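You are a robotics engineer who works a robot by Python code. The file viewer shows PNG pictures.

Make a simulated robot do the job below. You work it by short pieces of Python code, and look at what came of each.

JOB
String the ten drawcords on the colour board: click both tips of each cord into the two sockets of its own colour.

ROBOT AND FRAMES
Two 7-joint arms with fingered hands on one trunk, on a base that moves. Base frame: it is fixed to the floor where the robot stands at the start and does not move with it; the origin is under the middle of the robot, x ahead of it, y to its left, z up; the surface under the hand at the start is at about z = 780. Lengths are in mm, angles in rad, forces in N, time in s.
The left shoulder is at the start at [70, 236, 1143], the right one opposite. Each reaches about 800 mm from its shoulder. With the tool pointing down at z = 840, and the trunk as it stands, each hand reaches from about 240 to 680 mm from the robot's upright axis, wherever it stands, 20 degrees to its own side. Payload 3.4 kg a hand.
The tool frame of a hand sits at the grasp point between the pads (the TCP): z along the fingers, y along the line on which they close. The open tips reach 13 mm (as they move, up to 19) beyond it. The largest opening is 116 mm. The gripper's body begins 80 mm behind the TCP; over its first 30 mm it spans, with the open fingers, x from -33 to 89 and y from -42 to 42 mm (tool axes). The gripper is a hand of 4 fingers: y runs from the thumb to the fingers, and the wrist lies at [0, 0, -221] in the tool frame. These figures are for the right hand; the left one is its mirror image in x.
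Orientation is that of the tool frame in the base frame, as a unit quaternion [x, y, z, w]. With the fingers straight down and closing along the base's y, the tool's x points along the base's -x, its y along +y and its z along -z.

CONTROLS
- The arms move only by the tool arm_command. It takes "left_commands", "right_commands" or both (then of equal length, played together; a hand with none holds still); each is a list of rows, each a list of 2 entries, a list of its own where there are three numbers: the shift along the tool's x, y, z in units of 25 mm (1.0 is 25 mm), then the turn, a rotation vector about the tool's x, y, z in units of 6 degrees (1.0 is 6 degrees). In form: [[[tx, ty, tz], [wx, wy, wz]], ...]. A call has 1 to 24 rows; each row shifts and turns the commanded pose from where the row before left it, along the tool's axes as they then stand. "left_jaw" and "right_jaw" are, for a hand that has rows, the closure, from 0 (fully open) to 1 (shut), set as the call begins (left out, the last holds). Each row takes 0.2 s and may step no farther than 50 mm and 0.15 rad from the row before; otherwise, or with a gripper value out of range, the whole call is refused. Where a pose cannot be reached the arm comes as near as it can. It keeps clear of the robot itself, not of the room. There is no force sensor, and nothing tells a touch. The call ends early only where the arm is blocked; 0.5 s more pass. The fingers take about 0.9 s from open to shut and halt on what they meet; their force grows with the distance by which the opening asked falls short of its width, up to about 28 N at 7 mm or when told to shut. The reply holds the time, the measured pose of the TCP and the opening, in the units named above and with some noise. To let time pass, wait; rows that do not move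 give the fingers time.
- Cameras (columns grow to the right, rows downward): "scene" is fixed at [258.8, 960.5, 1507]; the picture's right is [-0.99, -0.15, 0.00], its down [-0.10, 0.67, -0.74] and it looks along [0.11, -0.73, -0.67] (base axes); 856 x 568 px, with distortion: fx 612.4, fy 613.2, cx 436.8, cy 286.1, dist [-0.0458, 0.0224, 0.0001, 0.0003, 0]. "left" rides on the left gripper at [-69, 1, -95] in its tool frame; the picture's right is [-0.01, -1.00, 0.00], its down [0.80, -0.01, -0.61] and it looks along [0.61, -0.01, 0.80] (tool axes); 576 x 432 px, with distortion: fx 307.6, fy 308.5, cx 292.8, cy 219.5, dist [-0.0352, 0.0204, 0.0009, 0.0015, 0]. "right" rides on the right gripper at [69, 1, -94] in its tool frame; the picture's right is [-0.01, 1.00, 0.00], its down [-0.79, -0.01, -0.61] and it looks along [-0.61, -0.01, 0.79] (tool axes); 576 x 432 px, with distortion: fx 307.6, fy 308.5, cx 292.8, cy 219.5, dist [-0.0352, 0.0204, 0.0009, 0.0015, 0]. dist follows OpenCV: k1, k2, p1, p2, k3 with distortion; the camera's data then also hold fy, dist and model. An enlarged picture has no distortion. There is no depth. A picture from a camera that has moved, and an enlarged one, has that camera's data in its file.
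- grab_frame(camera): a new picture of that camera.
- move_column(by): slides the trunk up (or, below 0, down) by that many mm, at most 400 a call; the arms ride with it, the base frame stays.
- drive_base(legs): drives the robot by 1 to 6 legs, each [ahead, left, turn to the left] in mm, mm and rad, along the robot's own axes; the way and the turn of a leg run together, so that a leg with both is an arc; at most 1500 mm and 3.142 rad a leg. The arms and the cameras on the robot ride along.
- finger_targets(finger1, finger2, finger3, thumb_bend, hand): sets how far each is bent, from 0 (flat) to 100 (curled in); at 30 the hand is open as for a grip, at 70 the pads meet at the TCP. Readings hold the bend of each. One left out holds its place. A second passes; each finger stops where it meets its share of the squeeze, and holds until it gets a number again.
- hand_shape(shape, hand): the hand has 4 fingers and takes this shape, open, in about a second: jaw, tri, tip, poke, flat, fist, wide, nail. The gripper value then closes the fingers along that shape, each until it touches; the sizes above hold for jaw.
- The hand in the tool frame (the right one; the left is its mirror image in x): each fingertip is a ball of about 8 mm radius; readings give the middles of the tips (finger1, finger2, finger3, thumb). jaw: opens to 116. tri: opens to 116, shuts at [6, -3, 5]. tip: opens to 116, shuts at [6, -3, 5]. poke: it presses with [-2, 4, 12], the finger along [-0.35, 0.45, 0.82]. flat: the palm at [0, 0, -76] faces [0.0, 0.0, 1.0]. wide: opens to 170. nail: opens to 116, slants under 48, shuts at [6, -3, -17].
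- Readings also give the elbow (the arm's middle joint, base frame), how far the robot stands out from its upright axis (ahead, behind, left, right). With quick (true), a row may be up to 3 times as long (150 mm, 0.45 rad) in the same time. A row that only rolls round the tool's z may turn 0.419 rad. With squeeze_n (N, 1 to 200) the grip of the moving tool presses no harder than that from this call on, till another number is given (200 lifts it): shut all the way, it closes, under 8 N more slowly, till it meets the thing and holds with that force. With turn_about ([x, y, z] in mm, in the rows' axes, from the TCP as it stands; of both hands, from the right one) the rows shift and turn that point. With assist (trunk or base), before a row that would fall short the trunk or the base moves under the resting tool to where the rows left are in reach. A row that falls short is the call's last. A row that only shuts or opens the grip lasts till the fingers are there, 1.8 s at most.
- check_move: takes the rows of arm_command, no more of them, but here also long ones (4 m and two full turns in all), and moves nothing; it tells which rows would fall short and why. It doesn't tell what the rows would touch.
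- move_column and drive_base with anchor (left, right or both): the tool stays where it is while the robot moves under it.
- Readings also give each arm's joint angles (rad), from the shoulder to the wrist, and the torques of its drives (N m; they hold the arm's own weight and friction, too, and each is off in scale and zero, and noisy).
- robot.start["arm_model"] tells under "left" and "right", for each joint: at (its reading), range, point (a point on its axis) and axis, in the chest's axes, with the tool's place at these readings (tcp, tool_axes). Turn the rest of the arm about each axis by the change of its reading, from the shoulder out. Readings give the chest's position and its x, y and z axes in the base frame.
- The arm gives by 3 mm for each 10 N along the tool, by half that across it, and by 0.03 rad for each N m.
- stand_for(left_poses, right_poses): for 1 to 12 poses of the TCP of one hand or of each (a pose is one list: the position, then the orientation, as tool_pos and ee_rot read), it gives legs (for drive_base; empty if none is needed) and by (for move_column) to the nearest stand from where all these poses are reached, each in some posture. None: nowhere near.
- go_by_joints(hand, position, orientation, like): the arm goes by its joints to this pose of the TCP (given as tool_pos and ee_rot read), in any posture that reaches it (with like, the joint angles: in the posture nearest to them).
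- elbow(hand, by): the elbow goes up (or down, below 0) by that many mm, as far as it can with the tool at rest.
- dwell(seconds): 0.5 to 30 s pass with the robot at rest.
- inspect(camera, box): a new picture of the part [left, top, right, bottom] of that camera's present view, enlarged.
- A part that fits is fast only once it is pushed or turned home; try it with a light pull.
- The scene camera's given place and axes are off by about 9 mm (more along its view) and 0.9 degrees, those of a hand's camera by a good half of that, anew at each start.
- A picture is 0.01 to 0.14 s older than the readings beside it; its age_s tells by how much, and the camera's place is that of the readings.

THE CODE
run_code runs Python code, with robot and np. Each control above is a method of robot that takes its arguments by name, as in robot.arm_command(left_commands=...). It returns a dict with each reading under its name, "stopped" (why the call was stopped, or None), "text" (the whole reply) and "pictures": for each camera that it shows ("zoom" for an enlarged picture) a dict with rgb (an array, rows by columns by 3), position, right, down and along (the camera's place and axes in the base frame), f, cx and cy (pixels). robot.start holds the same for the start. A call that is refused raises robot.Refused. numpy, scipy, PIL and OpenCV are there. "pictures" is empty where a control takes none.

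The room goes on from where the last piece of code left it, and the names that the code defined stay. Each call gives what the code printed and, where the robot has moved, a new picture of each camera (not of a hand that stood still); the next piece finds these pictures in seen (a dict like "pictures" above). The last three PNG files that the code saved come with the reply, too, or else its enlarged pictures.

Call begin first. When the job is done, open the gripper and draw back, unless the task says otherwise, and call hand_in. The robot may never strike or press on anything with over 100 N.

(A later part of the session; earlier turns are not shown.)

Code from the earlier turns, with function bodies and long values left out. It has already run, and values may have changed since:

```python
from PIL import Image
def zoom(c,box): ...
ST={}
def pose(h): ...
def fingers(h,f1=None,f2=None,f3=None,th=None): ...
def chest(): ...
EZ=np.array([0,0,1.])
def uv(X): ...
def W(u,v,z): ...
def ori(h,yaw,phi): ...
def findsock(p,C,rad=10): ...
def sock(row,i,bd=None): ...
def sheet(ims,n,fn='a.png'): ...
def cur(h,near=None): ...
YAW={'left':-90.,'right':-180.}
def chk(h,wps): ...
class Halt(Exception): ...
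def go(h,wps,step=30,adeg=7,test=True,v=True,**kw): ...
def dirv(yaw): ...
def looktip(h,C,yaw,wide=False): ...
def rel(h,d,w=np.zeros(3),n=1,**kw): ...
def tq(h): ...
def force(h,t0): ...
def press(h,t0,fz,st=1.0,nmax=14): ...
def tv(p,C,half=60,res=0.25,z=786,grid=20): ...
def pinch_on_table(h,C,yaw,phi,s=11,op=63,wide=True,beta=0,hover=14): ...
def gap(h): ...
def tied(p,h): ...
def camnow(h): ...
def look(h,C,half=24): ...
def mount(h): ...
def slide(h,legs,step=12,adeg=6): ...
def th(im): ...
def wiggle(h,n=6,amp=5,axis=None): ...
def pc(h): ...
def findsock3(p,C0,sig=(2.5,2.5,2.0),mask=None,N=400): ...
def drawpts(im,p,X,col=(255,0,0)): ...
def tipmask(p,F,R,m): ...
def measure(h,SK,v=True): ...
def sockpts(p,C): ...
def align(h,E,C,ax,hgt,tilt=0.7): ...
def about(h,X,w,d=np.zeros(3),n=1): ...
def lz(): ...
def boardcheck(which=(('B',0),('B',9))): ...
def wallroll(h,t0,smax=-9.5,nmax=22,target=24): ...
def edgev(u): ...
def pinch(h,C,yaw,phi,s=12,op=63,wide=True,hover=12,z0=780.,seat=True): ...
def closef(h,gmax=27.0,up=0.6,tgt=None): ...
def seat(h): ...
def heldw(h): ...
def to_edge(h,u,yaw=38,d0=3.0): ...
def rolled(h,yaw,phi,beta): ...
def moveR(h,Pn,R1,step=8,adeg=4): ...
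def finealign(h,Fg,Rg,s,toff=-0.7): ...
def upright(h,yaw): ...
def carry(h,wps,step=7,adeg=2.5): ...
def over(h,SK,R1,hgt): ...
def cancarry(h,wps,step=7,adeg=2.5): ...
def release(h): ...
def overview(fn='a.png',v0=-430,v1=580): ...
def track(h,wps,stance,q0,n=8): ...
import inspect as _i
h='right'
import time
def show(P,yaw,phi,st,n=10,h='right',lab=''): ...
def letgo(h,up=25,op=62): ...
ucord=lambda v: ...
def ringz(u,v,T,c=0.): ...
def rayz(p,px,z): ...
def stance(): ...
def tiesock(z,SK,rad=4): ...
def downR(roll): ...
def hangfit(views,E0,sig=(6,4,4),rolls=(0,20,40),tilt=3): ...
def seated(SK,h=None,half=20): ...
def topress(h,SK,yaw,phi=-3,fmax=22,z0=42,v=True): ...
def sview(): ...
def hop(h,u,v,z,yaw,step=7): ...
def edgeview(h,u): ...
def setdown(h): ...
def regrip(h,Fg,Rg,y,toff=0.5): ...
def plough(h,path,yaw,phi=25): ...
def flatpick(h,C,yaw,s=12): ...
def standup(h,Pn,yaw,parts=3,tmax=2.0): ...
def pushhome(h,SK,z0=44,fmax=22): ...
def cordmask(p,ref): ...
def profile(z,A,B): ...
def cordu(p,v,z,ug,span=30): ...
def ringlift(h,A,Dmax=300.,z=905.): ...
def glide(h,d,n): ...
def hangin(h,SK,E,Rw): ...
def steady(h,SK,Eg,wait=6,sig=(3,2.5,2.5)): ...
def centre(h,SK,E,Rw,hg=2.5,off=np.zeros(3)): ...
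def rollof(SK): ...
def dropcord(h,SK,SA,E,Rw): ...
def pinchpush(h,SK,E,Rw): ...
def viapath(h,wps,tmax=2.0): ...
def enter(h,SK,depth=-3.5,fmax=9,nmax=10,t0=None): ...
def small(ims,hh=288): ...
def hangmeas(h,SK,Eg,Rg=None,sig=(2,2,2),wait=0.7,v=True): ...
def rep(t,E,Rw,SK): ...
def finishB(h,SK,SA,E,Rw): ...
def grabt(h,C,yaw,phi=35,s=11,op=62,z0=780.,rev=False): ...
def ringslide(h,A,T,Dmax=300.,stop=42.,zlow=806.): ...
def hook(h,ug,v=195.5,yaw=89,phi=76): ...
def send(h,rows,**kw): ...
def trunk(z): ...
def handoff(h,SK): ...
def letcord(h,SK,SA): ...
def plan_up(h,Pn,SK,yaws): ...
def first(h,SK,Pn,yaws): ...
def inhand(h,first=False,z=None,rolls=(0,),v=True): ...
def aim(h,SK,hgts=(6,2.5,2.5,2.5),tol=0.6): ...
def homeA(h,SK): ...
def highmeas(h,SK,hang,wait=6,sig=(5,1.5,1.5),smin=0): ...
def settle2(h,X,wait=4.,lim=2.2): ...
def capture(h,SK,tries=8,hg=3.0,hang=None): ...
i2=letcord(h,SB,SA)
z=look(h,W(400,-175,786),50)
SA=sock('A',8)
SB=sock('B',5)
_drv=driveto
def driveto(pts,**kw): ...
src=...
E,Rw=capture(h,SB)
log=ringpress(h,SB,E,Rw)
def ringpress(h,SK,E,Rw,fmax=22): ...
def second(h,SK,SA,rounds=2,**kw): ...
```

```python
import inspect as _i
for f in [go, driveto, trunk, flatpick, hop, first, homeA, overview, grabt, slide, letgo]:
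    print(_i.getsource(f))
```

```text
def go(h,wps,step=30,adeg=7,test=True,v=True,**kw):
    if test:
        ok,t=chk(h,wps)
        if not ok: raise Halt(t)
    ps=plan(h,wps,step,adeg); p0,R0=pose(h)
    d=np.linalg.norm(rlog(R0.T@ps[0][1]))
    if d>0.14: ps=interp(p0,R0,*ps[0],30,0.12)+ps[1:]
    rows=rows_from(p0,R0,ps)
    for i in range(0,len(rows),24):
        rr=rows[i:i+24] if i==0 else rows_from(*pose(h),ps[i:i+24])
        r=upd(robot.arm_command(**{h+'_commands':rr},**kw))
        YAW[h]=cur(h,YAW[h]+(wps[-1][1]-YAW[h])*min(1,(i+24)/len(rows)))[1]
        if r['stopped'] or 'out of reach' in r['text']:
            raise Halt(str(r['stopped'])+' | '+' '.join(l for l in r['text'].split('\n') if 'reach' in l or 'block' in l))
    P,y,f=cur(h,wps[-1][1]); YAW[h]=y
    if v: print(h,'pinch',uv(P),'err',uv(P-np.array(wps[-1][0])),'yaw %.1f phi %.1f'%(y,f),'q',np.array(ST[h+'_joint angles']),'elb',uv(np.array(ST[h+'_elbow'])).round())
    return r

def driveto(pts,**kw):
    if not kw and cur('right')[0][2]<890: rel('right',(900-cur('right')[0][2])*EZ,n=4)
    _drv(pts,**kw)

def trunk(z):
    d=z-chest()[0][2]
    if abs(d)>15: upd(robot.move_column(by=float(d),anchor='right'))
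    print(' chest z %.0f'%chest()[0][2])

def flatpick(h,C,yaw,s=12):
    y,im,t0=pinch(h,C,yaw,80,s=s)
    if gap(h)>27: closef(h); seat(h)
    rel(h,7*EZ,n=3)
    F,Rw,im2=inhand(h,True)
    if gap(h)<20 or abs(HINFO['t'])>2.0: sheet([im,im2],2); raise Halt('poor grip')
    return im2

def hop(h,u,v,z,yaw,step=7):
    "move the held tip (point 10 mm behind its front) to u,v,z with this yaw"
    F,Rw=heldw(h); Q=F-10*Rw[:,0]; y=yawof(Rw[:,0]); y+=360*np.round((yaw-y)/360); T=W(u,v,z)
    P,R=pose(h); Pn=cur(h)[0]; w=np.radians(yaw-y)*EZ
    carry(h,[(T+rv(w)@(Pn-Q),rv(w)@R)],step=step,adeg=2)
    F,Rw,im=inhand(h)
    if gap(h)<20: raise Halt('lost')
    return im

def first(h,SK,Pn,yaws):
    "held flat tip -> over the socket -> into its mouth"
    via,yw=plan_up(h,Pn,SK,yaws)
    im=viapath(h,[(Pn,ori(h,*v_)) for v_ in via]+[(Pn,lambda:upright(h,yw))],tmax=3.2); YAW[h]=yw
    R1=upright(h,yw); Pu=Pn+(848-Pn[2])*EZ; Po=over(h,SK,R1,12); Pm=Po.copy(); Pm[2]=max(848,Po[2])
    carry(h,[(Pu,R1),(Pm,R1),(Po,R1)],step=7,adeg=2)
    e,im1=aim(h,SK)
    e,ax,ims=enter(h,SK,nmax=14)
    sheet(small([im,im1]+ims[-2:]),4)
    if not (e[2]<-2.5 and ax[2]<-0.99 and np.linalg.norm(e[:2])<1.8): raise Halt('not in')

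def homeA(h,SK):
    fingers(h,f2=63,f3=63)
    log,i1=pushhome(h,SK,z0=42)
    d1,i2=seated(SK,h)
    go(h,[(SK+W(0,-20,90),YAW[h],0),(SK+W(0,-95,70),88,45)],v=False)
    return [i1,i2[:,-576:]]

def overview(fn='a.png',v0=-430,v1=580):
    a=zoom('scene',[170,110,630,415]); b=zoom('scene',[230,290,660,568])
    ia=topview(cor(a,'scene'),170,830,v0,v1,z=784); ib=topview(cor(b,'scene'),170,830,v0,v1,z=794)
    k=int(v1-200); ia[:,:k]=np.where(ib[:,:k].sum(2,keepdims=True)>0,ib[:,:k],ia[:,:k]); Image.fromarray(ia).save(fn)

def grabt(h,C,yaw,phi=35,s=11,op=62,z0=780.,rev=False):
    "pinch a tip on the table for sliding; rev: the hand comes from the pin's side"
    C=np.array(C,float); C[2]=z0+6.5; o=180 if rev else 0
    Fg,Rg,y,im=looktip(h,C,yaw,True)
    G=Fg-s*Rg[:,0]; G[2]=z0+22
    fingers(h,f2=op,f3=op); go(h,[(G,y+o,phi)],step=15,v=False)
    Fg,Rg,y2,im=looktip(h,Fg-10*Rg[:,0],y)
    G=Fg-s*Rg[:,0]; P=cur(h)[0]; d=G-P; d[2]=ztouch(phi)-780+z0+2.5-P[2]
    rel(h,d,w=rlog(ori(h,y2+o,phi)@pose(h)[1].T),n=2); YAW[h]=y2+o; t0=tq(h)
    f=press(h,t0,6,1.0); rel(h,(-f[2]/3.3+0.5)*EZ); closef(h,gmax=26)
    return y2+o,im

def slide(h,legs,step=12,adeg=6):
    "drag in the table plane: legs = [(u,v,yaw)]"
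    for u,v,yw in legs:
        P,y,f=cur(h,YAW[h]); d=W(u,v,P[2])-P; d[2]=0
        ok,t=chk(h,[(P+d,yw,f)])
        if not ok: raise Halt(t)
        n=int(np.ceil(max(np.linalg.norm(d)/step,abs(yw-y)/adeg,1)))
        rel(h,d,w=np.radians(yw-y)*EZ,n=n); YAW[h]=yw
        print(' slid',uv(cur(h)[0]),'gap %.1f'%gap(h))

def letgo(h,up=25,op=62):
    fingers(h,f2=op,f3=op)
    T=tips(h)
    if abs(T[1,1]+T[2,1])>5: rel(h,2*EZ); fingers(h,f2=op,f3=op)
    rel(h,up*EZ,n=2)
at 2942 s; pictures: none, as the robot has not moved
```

```python
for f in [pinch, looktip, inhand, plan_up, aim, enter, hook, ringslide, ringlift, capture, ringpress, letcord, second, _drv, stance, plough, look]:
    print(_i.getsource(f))
overview()
```

```text
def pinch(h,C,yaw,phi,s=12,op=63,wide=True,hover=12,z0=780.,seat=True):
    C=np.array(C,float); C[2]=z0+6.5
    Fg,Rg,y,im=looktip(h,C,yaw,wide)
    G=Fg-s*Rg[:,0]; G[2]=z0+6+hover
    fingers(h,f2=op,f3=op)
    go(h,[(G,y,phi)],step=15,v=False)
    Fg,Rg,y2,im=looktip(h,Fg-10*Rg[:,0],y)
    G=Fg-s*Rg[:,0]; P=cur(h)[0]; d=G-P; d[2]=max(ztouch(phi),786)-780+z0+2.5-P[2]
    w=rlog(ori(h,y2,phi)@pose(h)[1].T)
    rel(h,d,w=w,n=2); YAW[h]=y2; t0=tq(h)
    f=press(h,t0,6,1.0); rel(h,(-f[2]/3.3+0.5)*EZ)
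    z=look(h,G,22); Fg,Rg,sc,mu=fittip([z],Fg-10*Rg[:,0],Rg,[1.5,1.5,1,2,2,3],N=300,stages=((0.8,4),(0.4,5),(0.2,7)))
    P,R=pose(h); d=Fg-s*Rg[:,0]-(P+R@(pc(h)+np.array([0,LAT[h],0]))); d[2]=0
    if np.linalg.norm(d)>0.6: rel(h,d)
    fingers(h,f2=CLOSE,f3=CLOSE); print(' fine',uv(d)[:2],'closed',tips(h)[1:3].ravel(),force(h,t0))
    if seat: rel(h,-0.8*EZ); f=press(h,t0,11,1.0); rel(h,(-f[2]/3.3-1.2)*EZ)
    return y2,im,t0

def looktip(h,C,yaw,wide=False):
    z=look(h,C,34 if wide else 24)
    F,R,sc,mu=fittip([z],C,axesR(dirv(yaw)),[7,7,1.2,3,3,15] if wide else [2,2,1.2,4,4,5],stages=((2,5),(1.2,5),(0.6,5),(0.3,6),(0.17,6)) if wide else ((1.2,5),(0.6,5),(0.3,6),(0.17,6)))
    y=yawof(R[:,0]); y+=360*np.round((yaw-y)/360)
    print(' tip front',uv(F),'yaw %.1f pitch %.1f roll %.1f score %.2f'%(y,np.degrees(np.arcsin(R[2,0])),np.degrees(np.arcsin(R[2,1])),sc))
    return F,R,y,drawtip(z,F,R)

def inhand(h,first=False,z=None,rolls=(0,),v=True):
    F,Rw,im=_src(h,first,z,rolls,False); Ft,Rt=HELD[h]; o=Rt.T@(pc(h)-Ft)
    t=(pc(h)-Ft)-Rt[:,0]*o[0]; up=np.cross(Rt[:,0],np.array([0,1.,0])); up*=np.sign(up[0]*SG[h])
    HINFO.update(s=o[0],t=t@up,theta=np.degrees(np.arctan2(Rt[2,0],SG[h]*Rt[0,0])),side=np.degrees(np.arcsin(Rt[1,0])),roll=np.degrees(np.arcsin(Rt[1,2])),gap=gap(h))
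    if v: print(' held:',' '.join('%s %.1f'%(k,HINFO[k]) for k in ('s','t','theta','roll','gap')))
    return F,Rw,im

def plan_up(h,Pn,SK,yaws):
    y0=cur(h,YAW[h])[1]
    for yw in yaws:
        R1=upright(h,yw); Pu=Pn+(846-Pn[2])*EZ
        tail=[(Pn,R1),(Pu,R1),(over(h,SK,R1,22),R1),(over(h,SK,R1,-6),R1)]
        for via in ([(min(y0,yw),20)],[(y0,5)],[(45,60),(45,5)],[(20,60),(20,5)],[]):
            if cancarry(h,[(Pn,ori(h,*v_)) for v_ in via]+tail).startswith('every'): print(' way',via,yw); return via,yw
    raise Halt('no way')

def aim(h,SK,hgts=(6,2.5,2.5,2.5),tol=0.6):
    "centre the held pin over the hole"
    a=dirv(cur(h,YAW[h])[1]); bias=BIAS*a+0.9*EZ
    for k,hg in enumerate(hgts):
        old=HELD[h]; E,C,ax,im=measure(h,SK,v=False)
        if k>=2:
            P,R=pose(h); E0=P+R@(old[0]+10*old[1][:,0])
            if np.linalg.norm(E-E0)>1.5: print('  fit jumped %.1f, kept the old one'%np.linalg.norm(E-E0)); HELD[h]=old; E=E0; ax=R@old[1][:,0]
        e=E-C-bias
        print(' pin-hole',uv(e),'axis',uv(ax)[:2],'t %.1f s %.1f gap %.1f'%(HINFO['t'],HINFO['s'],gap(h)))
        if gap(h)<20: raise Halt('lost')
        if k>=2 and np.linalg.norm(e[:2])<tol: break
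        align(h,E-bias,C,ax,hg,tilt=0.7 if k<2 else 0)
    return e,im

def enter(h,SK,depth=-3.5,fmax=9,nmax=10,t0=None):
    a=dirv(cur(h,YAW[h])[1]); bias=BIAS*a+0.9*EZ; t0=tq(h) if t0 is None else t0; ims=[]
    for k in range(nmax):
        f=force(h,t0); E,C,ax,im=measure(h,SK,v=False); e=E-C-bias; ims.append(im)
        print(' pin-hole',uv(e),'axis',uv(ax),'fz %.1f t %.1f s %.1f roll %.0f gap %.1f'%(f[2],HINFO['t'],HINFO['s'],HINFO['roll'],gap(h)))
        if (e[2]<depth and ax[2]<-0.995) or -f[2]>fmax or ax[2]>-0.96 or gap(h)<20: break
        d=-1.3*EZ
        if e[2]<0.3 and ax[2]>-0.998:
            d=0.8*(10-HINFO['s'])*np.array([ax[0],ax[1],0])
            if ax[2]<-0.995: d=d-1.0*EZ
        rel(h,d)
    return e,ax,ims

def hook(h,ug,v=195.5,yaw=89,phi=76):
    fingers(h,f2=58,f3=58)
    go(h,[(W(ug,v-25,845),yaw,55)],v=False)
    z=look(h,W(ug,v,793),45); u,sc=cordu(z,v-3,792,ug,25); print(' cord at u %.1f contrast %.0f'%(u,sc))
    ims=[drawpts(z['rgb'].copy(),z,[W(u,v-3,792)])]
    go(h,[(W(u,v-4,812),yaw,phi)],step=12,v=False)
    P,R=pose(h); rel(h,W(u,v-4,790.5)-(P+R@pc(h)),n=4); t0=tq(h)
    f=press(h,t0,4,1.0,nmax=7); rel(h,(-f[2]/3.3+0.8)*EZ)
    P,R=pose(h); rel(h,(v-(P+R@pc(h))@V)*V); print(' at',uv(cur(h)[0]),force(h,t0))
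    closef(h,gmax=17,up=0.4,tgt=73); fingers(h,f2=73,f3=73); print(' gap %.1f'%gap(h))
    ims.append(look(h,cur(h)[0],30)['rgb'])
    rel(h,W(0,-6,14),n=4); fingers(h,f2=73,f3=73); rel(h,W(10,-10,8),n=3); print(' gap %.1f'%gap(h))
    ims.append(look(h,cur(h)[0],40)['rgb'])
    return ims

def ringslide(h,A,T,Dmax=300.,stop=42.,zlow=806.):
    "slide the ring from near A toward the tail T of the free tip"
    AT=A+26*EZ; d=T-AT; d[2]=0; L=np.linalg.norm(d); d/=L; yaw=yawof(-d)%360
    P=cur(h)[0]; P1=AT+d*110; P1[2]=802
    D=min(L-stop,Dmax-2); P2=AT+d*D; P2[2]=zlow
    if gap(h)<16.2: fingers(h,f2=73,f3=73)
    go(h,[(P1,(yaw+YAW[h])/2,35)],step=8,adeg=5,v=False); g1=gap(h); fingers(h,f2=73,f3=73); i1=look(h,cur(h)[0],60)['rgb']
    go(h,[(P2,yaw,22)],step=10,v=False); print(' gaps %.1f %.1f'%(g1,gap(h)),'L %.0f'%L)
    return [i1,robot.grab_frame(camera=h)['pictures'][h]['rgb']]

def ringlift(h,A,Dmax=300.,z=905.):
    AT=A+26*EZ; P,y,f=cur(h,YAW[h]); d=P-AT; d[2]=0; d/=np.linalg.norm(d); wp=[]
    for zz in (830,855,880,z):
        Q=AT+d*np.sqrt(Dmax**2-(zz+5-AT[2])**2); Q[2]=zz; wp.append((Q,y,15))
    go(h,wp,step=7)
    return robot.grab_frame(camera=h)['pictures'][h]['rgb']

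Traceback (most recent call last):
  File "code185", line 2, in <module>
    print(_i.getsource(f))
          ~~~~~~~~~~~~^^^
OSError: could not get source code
at 2942 s; pictures: none, as the robot has not moved
```

```python
overview()
```

```text
at 2942 s; pictures: a.png
```

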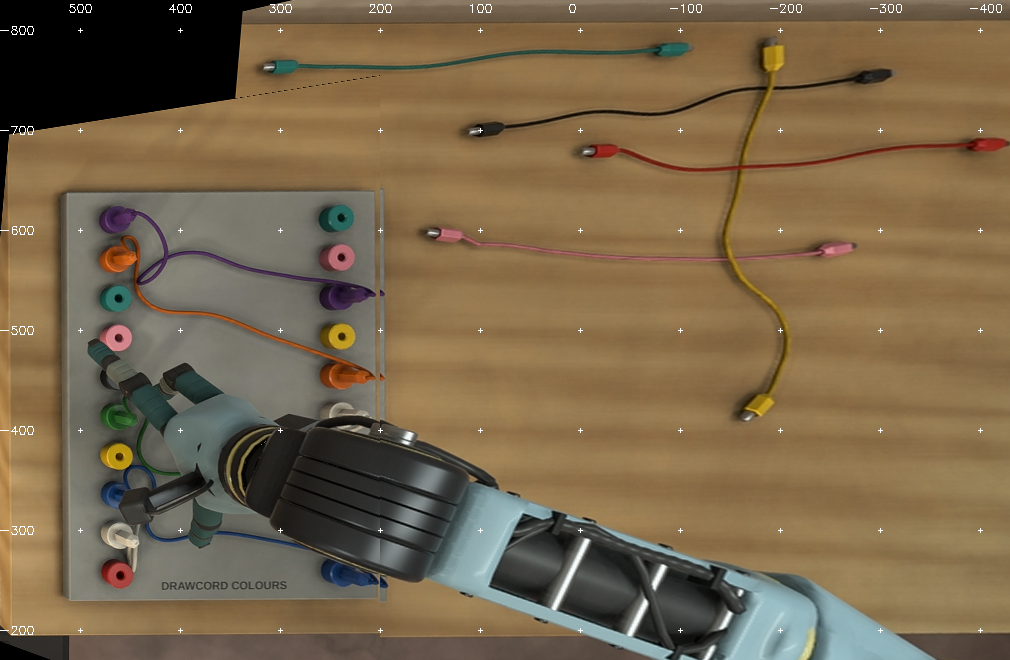

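```python
h='right'
print(np.array(ST['right_joint angles']), uv(cur(h)[0]), cur(h)[1:])
rel(h,(925-cur(h)[0][2])*EZ,n=4)
driveto([(-70,150),(-70,-40)])
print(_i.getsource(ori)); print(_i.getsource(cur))
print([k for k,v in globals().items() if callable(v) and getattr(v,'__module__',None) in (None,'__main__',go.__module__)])
```

```text
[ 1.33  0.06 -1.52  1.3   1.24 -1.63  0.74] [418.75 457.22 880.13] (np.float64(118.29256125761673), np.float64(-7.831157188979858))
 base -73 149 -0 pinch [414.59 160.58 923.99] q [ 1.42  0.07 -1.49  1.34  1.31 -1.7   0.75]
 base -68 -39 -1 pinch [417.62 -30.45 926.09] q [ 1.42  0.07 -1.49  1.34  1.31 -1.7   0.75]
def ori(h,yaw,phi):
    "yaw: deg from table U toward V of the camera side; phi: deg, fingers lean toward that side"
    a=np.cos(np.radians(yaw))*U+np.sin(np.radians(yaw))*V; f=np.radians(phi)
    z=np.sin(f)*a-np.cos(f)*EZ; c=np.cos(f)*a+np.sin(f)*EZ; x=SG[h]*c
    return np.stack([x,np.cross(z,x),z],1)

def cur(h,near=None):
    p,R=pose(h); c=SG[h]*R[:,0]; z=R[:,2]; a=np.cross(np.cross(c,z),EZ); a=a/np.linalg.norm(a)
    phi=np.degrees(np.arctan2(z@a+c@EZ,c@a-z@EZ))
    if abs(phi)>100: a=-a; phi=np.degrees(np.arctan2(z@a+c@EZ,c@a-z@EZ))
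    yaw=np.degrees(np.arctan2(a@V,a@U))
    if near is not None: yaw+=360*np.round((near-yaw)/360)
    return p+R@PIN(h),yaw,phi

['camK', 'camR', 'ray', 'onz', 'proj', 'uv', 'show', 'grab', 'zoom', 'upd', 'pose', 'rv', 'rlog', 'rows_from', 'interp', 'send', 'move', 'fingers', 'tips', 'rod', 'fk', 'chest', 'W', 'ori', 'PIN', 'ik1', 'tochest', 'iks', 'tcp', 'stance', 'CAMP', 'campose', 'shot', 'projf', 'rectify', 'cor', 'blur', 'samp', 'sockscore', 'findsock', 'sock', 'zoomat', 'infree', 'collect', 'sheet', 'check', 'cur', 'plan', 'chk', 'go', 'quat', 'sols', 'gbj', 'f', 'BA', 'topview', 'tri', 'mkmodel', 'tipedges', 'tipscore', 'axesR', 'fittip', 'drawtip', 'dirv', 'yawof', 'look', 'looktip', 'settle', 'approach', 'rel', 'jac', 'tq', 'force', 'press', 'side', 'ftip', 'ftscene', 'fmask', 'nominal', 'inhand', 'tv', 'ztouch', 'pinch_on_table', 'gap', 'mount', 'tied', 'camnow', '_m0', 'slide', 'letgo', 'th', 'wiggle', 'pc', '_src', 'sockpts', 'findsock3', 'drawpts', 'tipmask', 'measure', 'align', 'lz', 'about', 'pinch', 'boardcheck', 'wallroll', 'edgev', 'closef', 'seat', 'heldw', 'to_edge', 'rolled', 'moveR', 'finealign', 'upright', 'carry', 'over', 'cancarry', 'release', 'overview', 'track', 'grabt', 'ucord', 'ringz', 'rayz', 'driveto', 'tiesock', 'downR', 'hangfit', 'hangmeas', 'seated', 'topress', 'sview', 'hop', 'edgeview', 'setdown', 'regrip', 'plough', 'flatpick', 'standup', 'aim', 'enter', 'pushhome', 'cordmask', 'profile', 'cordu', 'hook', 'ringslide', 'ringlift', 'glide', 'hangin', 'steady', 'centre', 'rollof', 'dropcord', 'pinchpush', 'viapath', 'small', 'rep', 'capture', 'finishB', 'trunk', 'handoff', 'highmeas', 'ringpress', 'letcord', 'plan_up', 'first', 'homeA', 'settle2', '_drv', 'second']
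at 2947 s; pictures: scene, right, left
```

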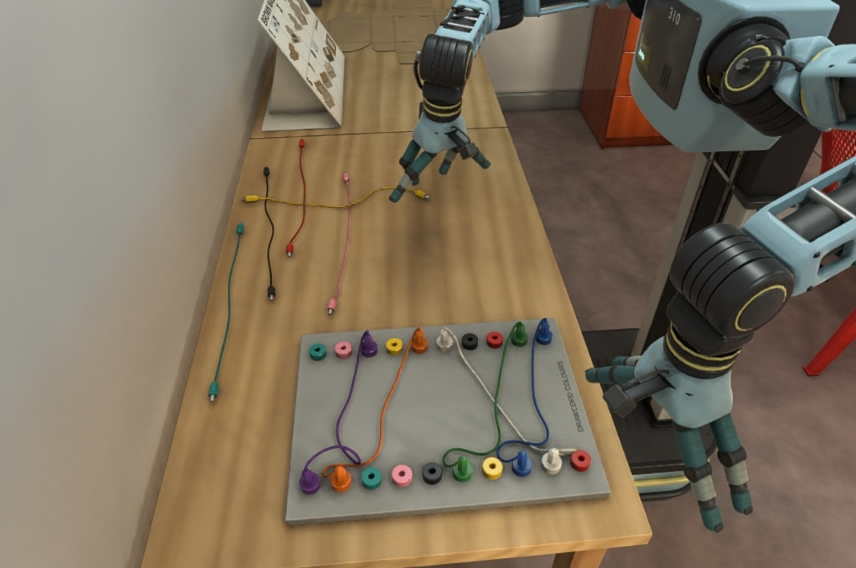

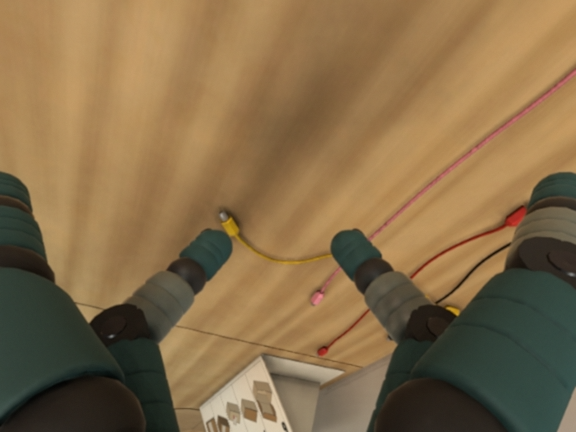

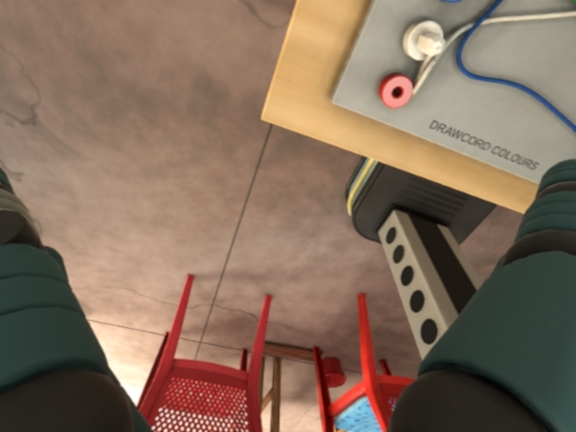

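```python
driveto([(150,-40)])
print(chest()[0], uv(np.array(ST['left_tool_pos'])) if 'left_tool_pos' in ST else [k for k in ST])
R1=W(680,-22,786)
print(chk(h,[(W(660,-40,900),90,40),(W(680,-35,835),90,70),(W(680,-22,800),90,80)]))
```

```text
base 149 -42 -0 pinch [636.39 -28.52 925.23] q [ 1.42  0.07 -1.49  1.34  1.31 -1.7   0.75]
[ 158.2    1.9 1179.8] [450.56 552.63 973.  ]
(True, 'every row is in reach')
at 2950 s; pictures: scene, right, left
```

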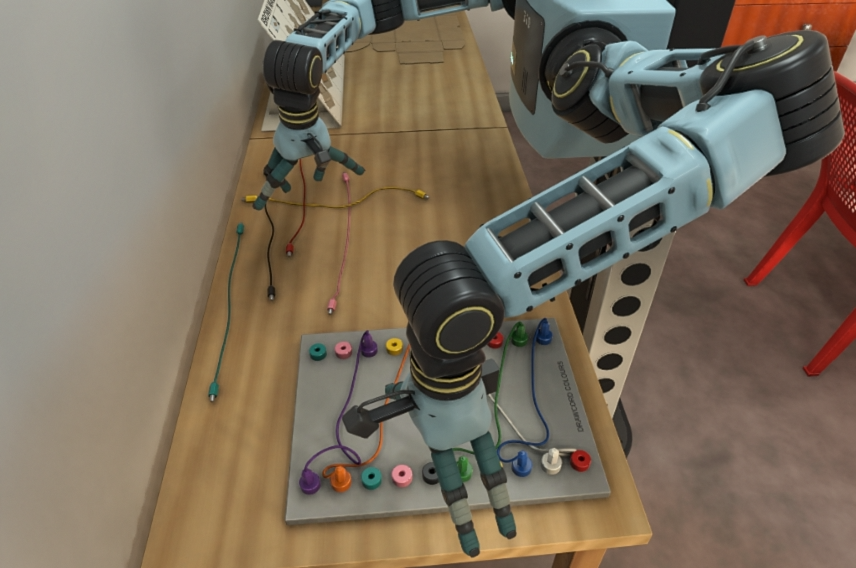

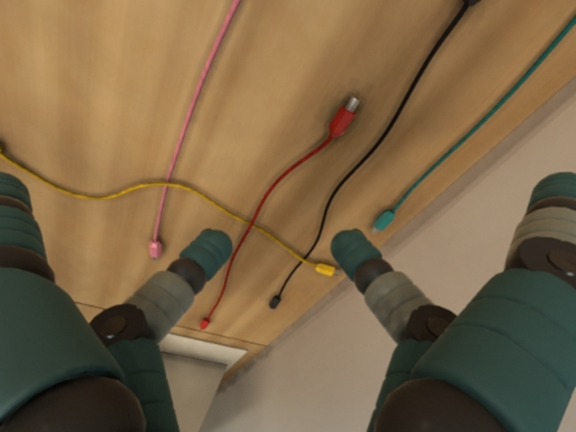

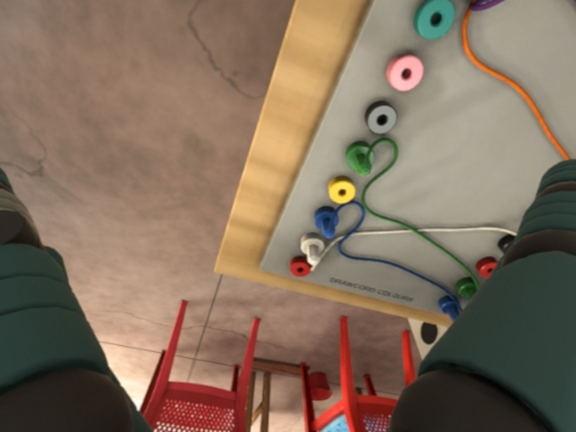

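```python
trunk(1150)
fingers(h,f2=60,f3=60)
go(h,[(W(660,-40,900),90,40),(W(680,-35,835),90,70)])
im=flatpick(h,R1,90,s=12)
Image.fromarray(im).save('a.png')
print(np.array(ST['right_joint angles']),uv(np.array(ST['right_elbow'])))
```

```text
chest z 1152
right pinch [679.37 -37.35 833.09] err [-0.63 -2.35 -1.91] yaw 89.9 phi 70.3 q [ 0.72  0.42 -0.84  1.2   1.99 -1.08  0.12] elb [ 402. -369.  966.]
 tip front [679.85  -9.98 786.06] yaw 92.4 pitch -0.2 roll -0.5 score 4.54
 tip front [680.2   -9.08 787.14] yaw 92.2 pitch -1.4 roll 2.8 score 4.88
 press 4 [680.92 -22.02 786.51] [ 0.61 -0.34 -6.58]
 fine [ 0.89 -0.53] closed [-18.3  14.2   5.3 -19.7 -13.7   7. ] [-0.5  -0.07 -2.62]
 press 4 [679.9  -22.68 785.92] [  0.52  -0.18 -12.47]
 closed 0 [-20.   13.1   6.5 -18.5 -13.1   7. ]
 press 4 [681.16 -22.55 785.32] [ 0.44  2.1  -8.64]
 held: s -12.5 t 0.1 theta 80.9 roll 0.9 gap 26.9
[ 0.71  0.2  -0.75  0.74  2.1  -1.26 -0.26] [ 408.11 -317.13  957.6 ]
at 2970 s; pictures: scene, right, left, a.png
```

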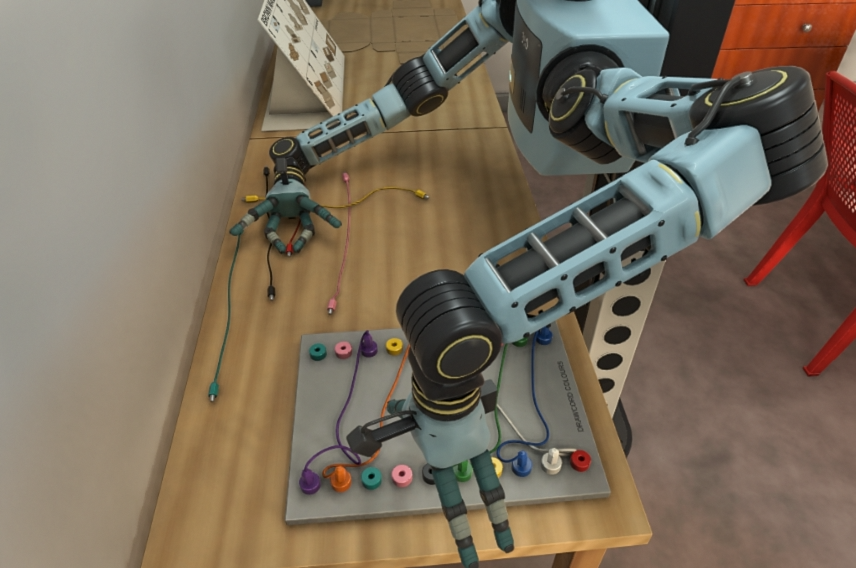

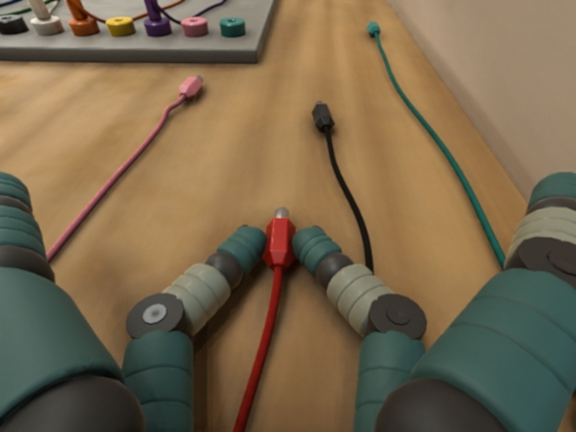

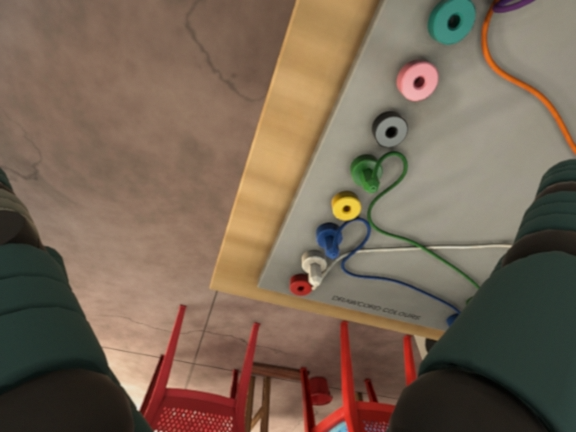

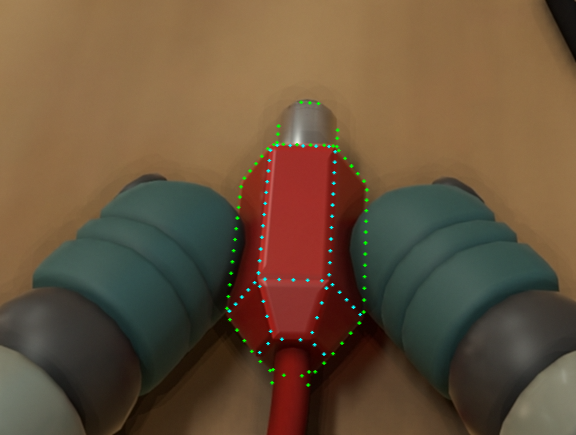

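```python
i1=hop(h,680,-50,812,90)
i2=hop(h,668,-160,822,75)
i3=hop(h,650,-255,818,50)
sheet(small([i1,i2,i3]),3)
print(np.array(ST['right_joint angles']),uv(np.array(ST['right_elbow'])))
```

```text
at [679.47 -53.97 812.51] q [ 0.66  0.33 -0.71  0.95  2.1  -1.25 -0.15] gap 26.9
 held: s -12.6 t 0.2 theta 81.0 roll 0.9 gap 26.9
 at [ 666.4  -164.37  821.2 ] q [ 0.37  0.67 -0.55  1.36  2.22 -1.04 -0.08] gap 26.9
 held: s -11.3 t -1.2 theta 84.1 roll -2.2 gap 26.9
 at [ 648.81 -257.02  817.81] q [-0.14  0.84 -0.23  1.7   2.37 -0.62 -0.14] gap 25.7
 held: s -12.2 t -0.2 theta 82.0 roll 0.8 gap 25.7
[-0.14  0.84 -0.23  1.7   2.37 -0.62 -0.14] [ 217.02 -475.33  958.7 ]
at 2979 s; pictures: scene, right, a.png
```

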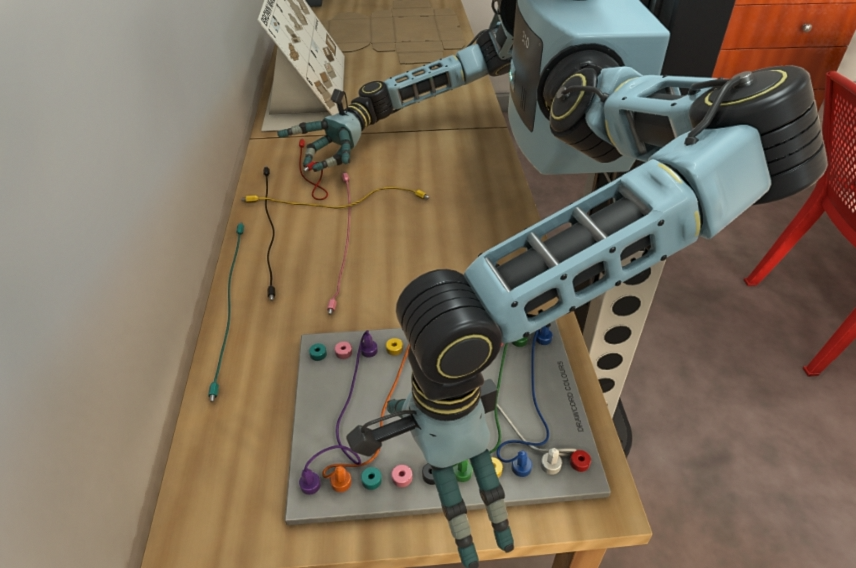

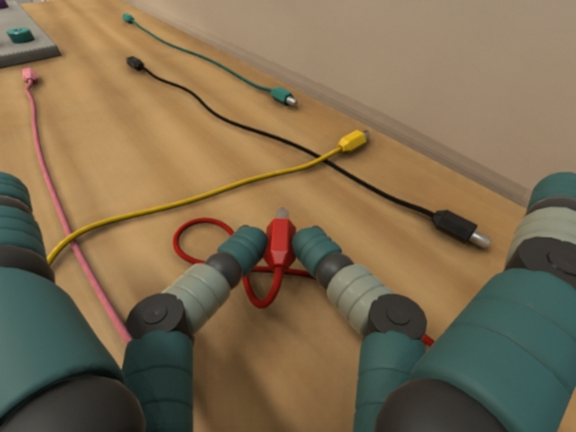

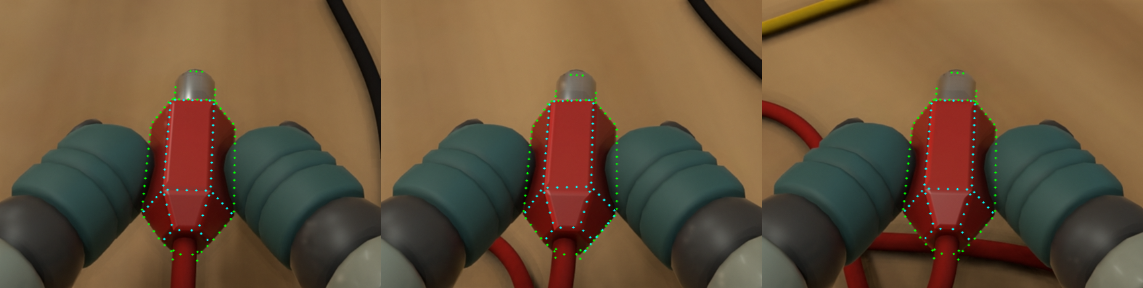

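```python
i1=hop(h,612,-322,806,35)
z=zoom('scene',[235,110,400,230]); z2=robot.grab_frame(camera=h)['pictures'][h]
sheet([z['rgb'],z2['rgb']],2)
print(np.array(ST['right_joint angles']),uv(np.array(ST['right_elbow'])))
```

```text
at [ 610.06 -324.1   807.3 ] q [-0.53  0.76  0.09  1.84  2.42 -0.51 -0.24] gap 25.7
 held: s -13.7 t 1.6 theta 79.7 roll 0.9 gap 25.7
[-0.53  0.76  0.09  1.84  2.42 -0.51 -0.24] [ 141.55 -468.17  965.6 ]
at 2982 s; pictures: scene, right, a.png
```

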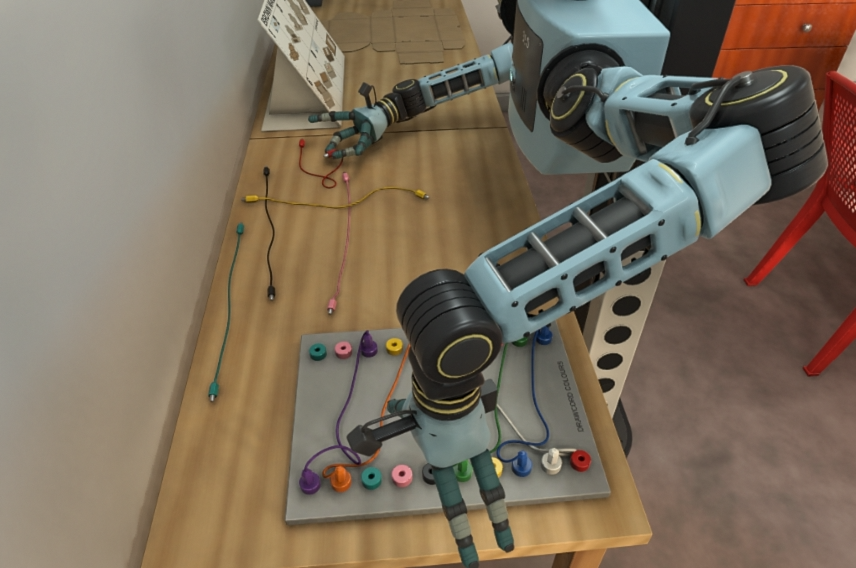

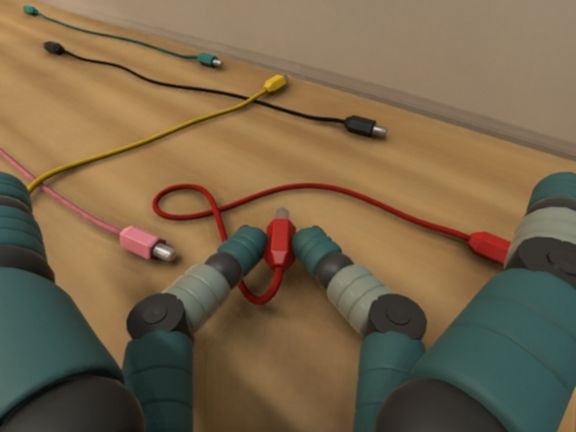

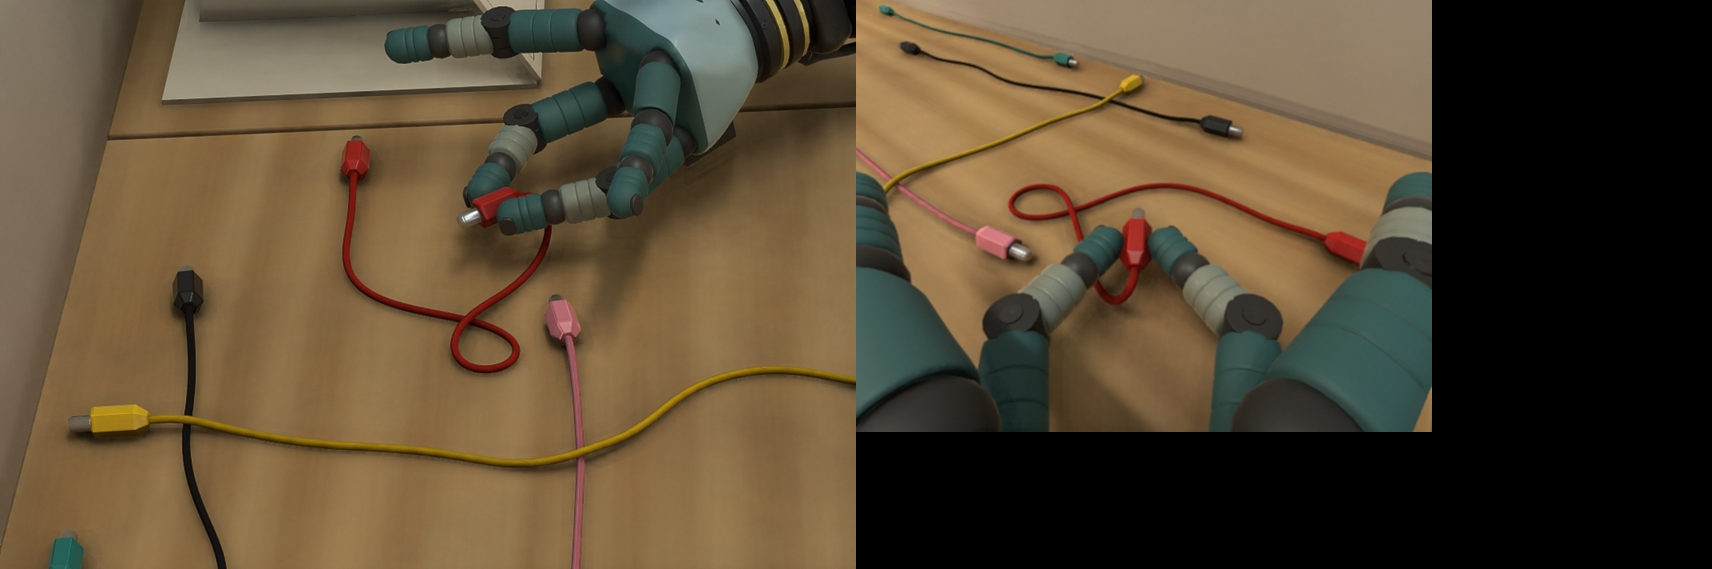

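```python
i1=hop(h,545,-335,808,55)
z=zoom('scene',[250,110,450,243]); 
sheet([z['rgb'],i1],2)
print(np.array(ST['right_joint angles']),uv(np.array(ST['right_elbow'])))
```

```text
at [ 539.19 -338.12  807.61] q [-0.61  0.82  0.23  1.71  2.44 -1.   -0.29] gap 25.7
 held: s -14.1 t 2.5 theta 78.9 roll 0.5 gap 25.7
[-0.61  0.82  0.23  1.71  2.44 -1.   -0.29] [ 136.3  -480.25  984.7 ]
at 2985 s; pictures: scene, right, a.png
```

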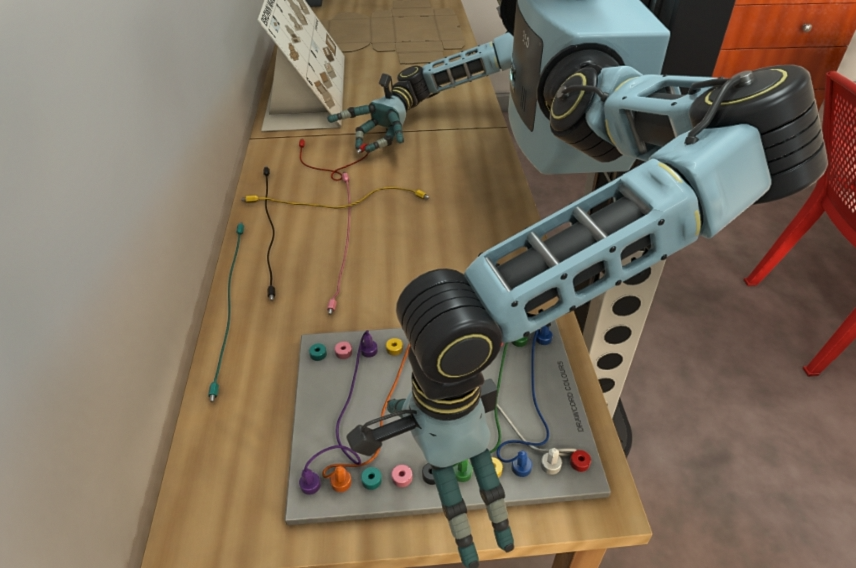

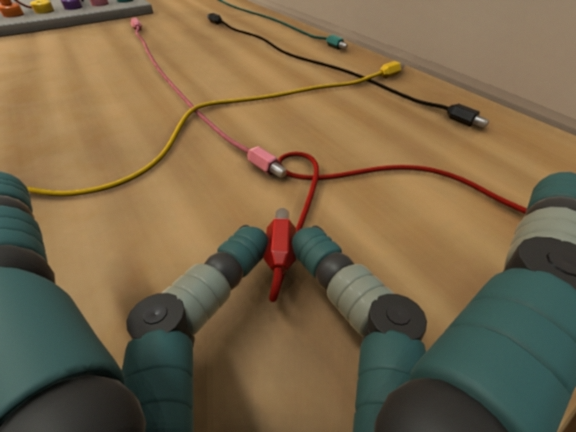

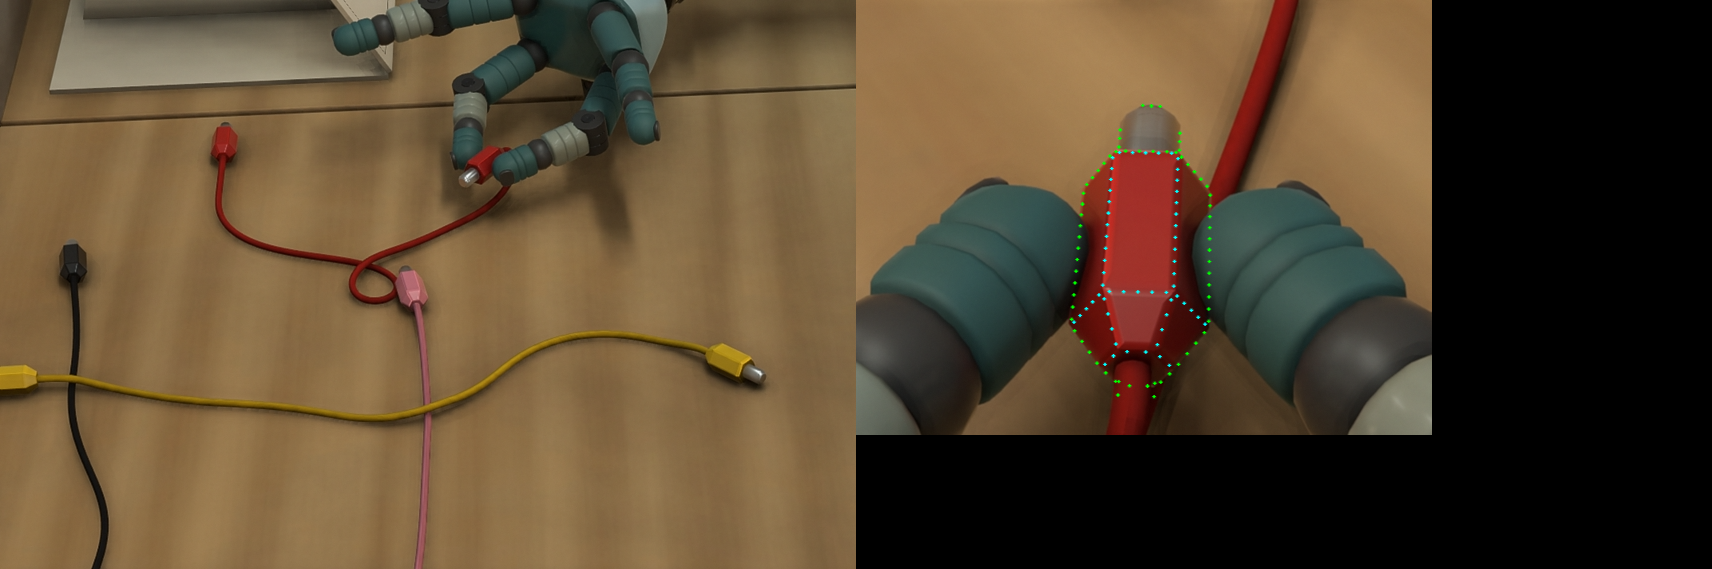

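```python
def laydown(h,up=40):
    P,R=pose(h); Pc=P+R@pc(h)
    rel(h,(790-Pc[2])*EZ,n=2); t0=tq(h); f=press(h,t0,4.5,1.0,nmax=8); rel(h,(-f[2]/3.3+0.3)*EZ)
    letgo(h,up=up)
i1=hop(h,522,-335,798,82)
laydown(h)
z=zoom('scene',[250,110,450,243]); 
sheet([z['rgb'],i1],2)
print(np.array(ST['right_joint angles']),uv(np.array(ST['right_elbow'])))
```

```text
at [ 523.04 -340.15  800.61] q [-0.15  0.93 -0.1   1.33  2.38 -1.52 -0.36] gap 25.7
 held: s -14.1 t 2.6 theta 80.0 roll 2.5 gap 25.7
 press 4 [ 522.59 -340.58  787.91] [ 1.83  2.18 -5.68]
[-0.22  1.   -0.04  1.44  2.44 -1.48 -0.31] [ 213.41 -504.86  999.6 ]
at 2993 s; pictures: scene, right, a.png
```

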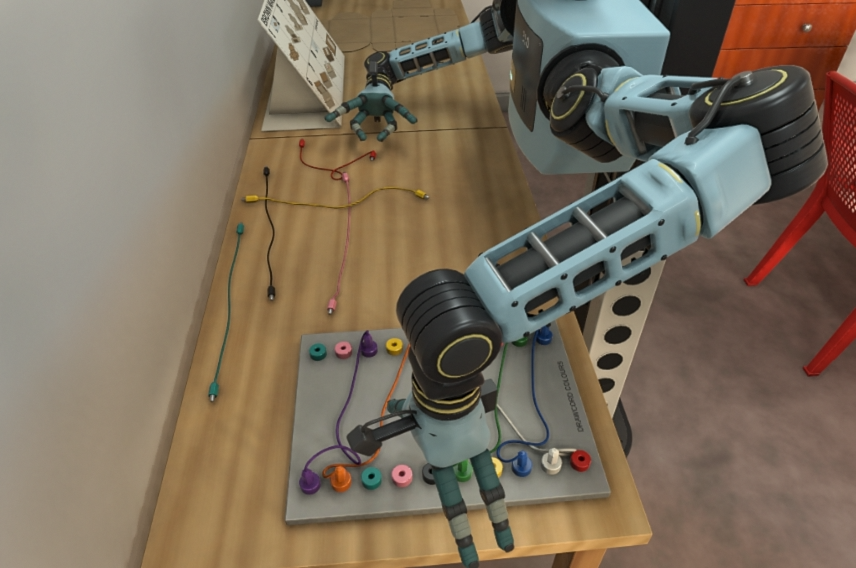

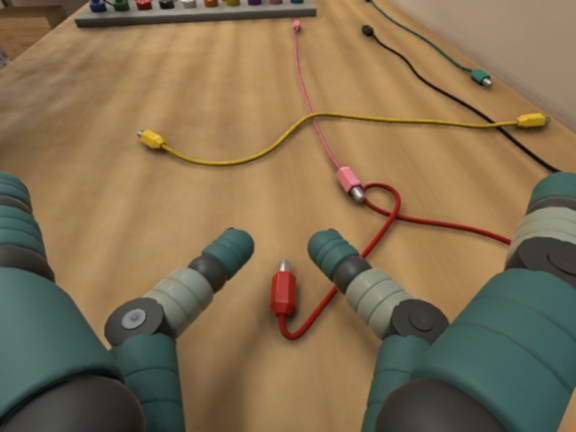

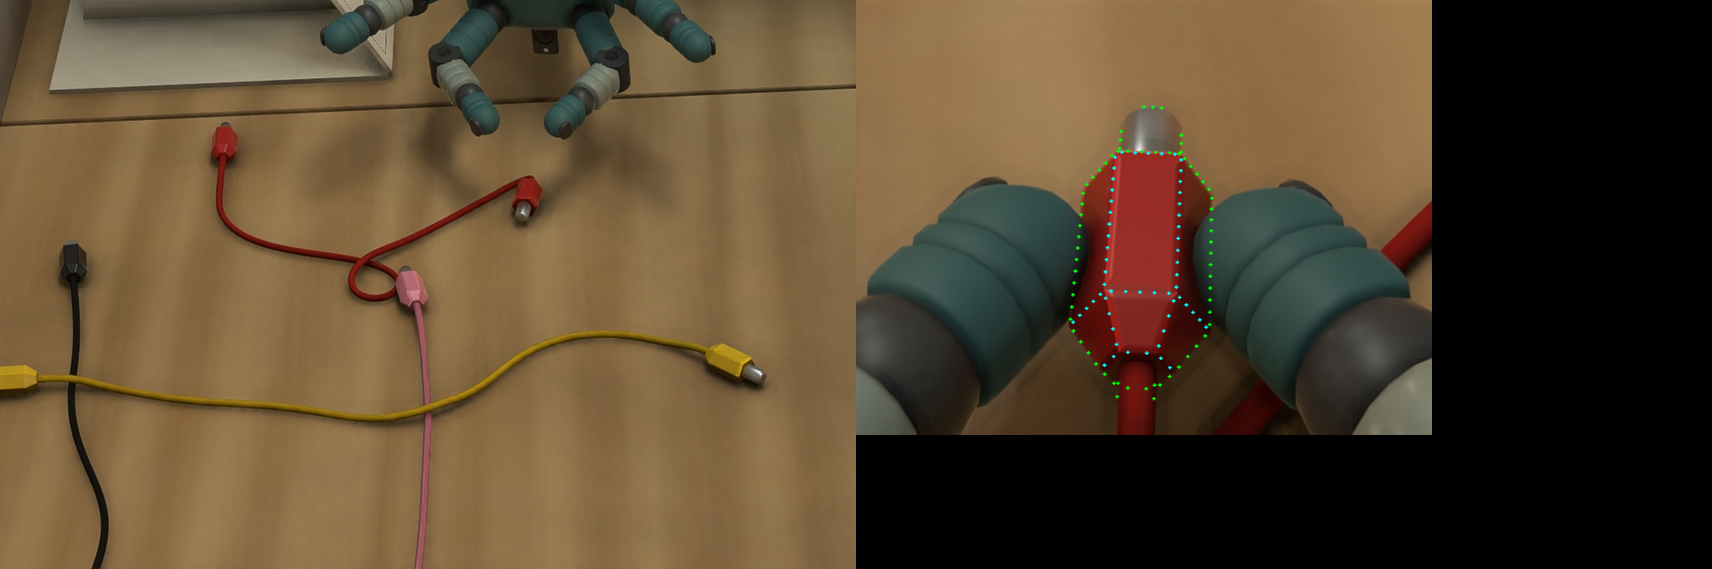

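```python
SA=sock('A',3); SB=sock('B',6)
Y2=W(775,-192,786)
go(h,[(W(560,-290,850),60,75),(W(700,-200,845),10,72),(W(760,-192,835),0,72)])
im=flatpick(h,Y2,0,s=11)
Image.fromarray(im).save('a.png')
print(np.array(ST['right_joint angles']),uv(np.array(ST['right_elbow'])))
```

```text
right pinch [ 759.51 -189.57  833.84] err [-0.49  2.43 -1.16] yaw 0.2 phi 72.1 q [ 0.51  0.62 -1.01  1.77  2.69  0.93 -0.2 ] elb [ 342. -416.  951.]
 tip front [ 782.57 -189.83  786.57] yaw 1.5 pitch -0.3 roll 0.2 score 5.64
 tip front [ 782.97 -189.79  786.76] yaw 1.6 pitch -0.7 roll 0.3 score 5.61
 press 4 [ 771.52 -190.06  786.52] [ 0.52  0.64 -6.58]
 fine [ 0.47 -0.41] closed [-18.7   9.8   6.9 -19.4 -16.1   6.7] [ 3.16  0.83 -3.95]
 press 4 [ 773.55 -189.18  786.51] [ -1.04  -1.55 -11.66]
 closed 0 [-19.   13.2   7.3 -18.8 -12.9   5.7]
 press 6 [ 772.57 -189.79  785.72] [ -0.24   1.03 -12.89]
 held: s -11.2 t -0.1 theta 81.1 roll 1.3 gap 26.1
[ 0.42  0.53 -1.    1.52  2.26  0.75  0.11] [ 336.05 -392.15  928.2 ]
at 3014 s; pictures: scene, right, a.png
```

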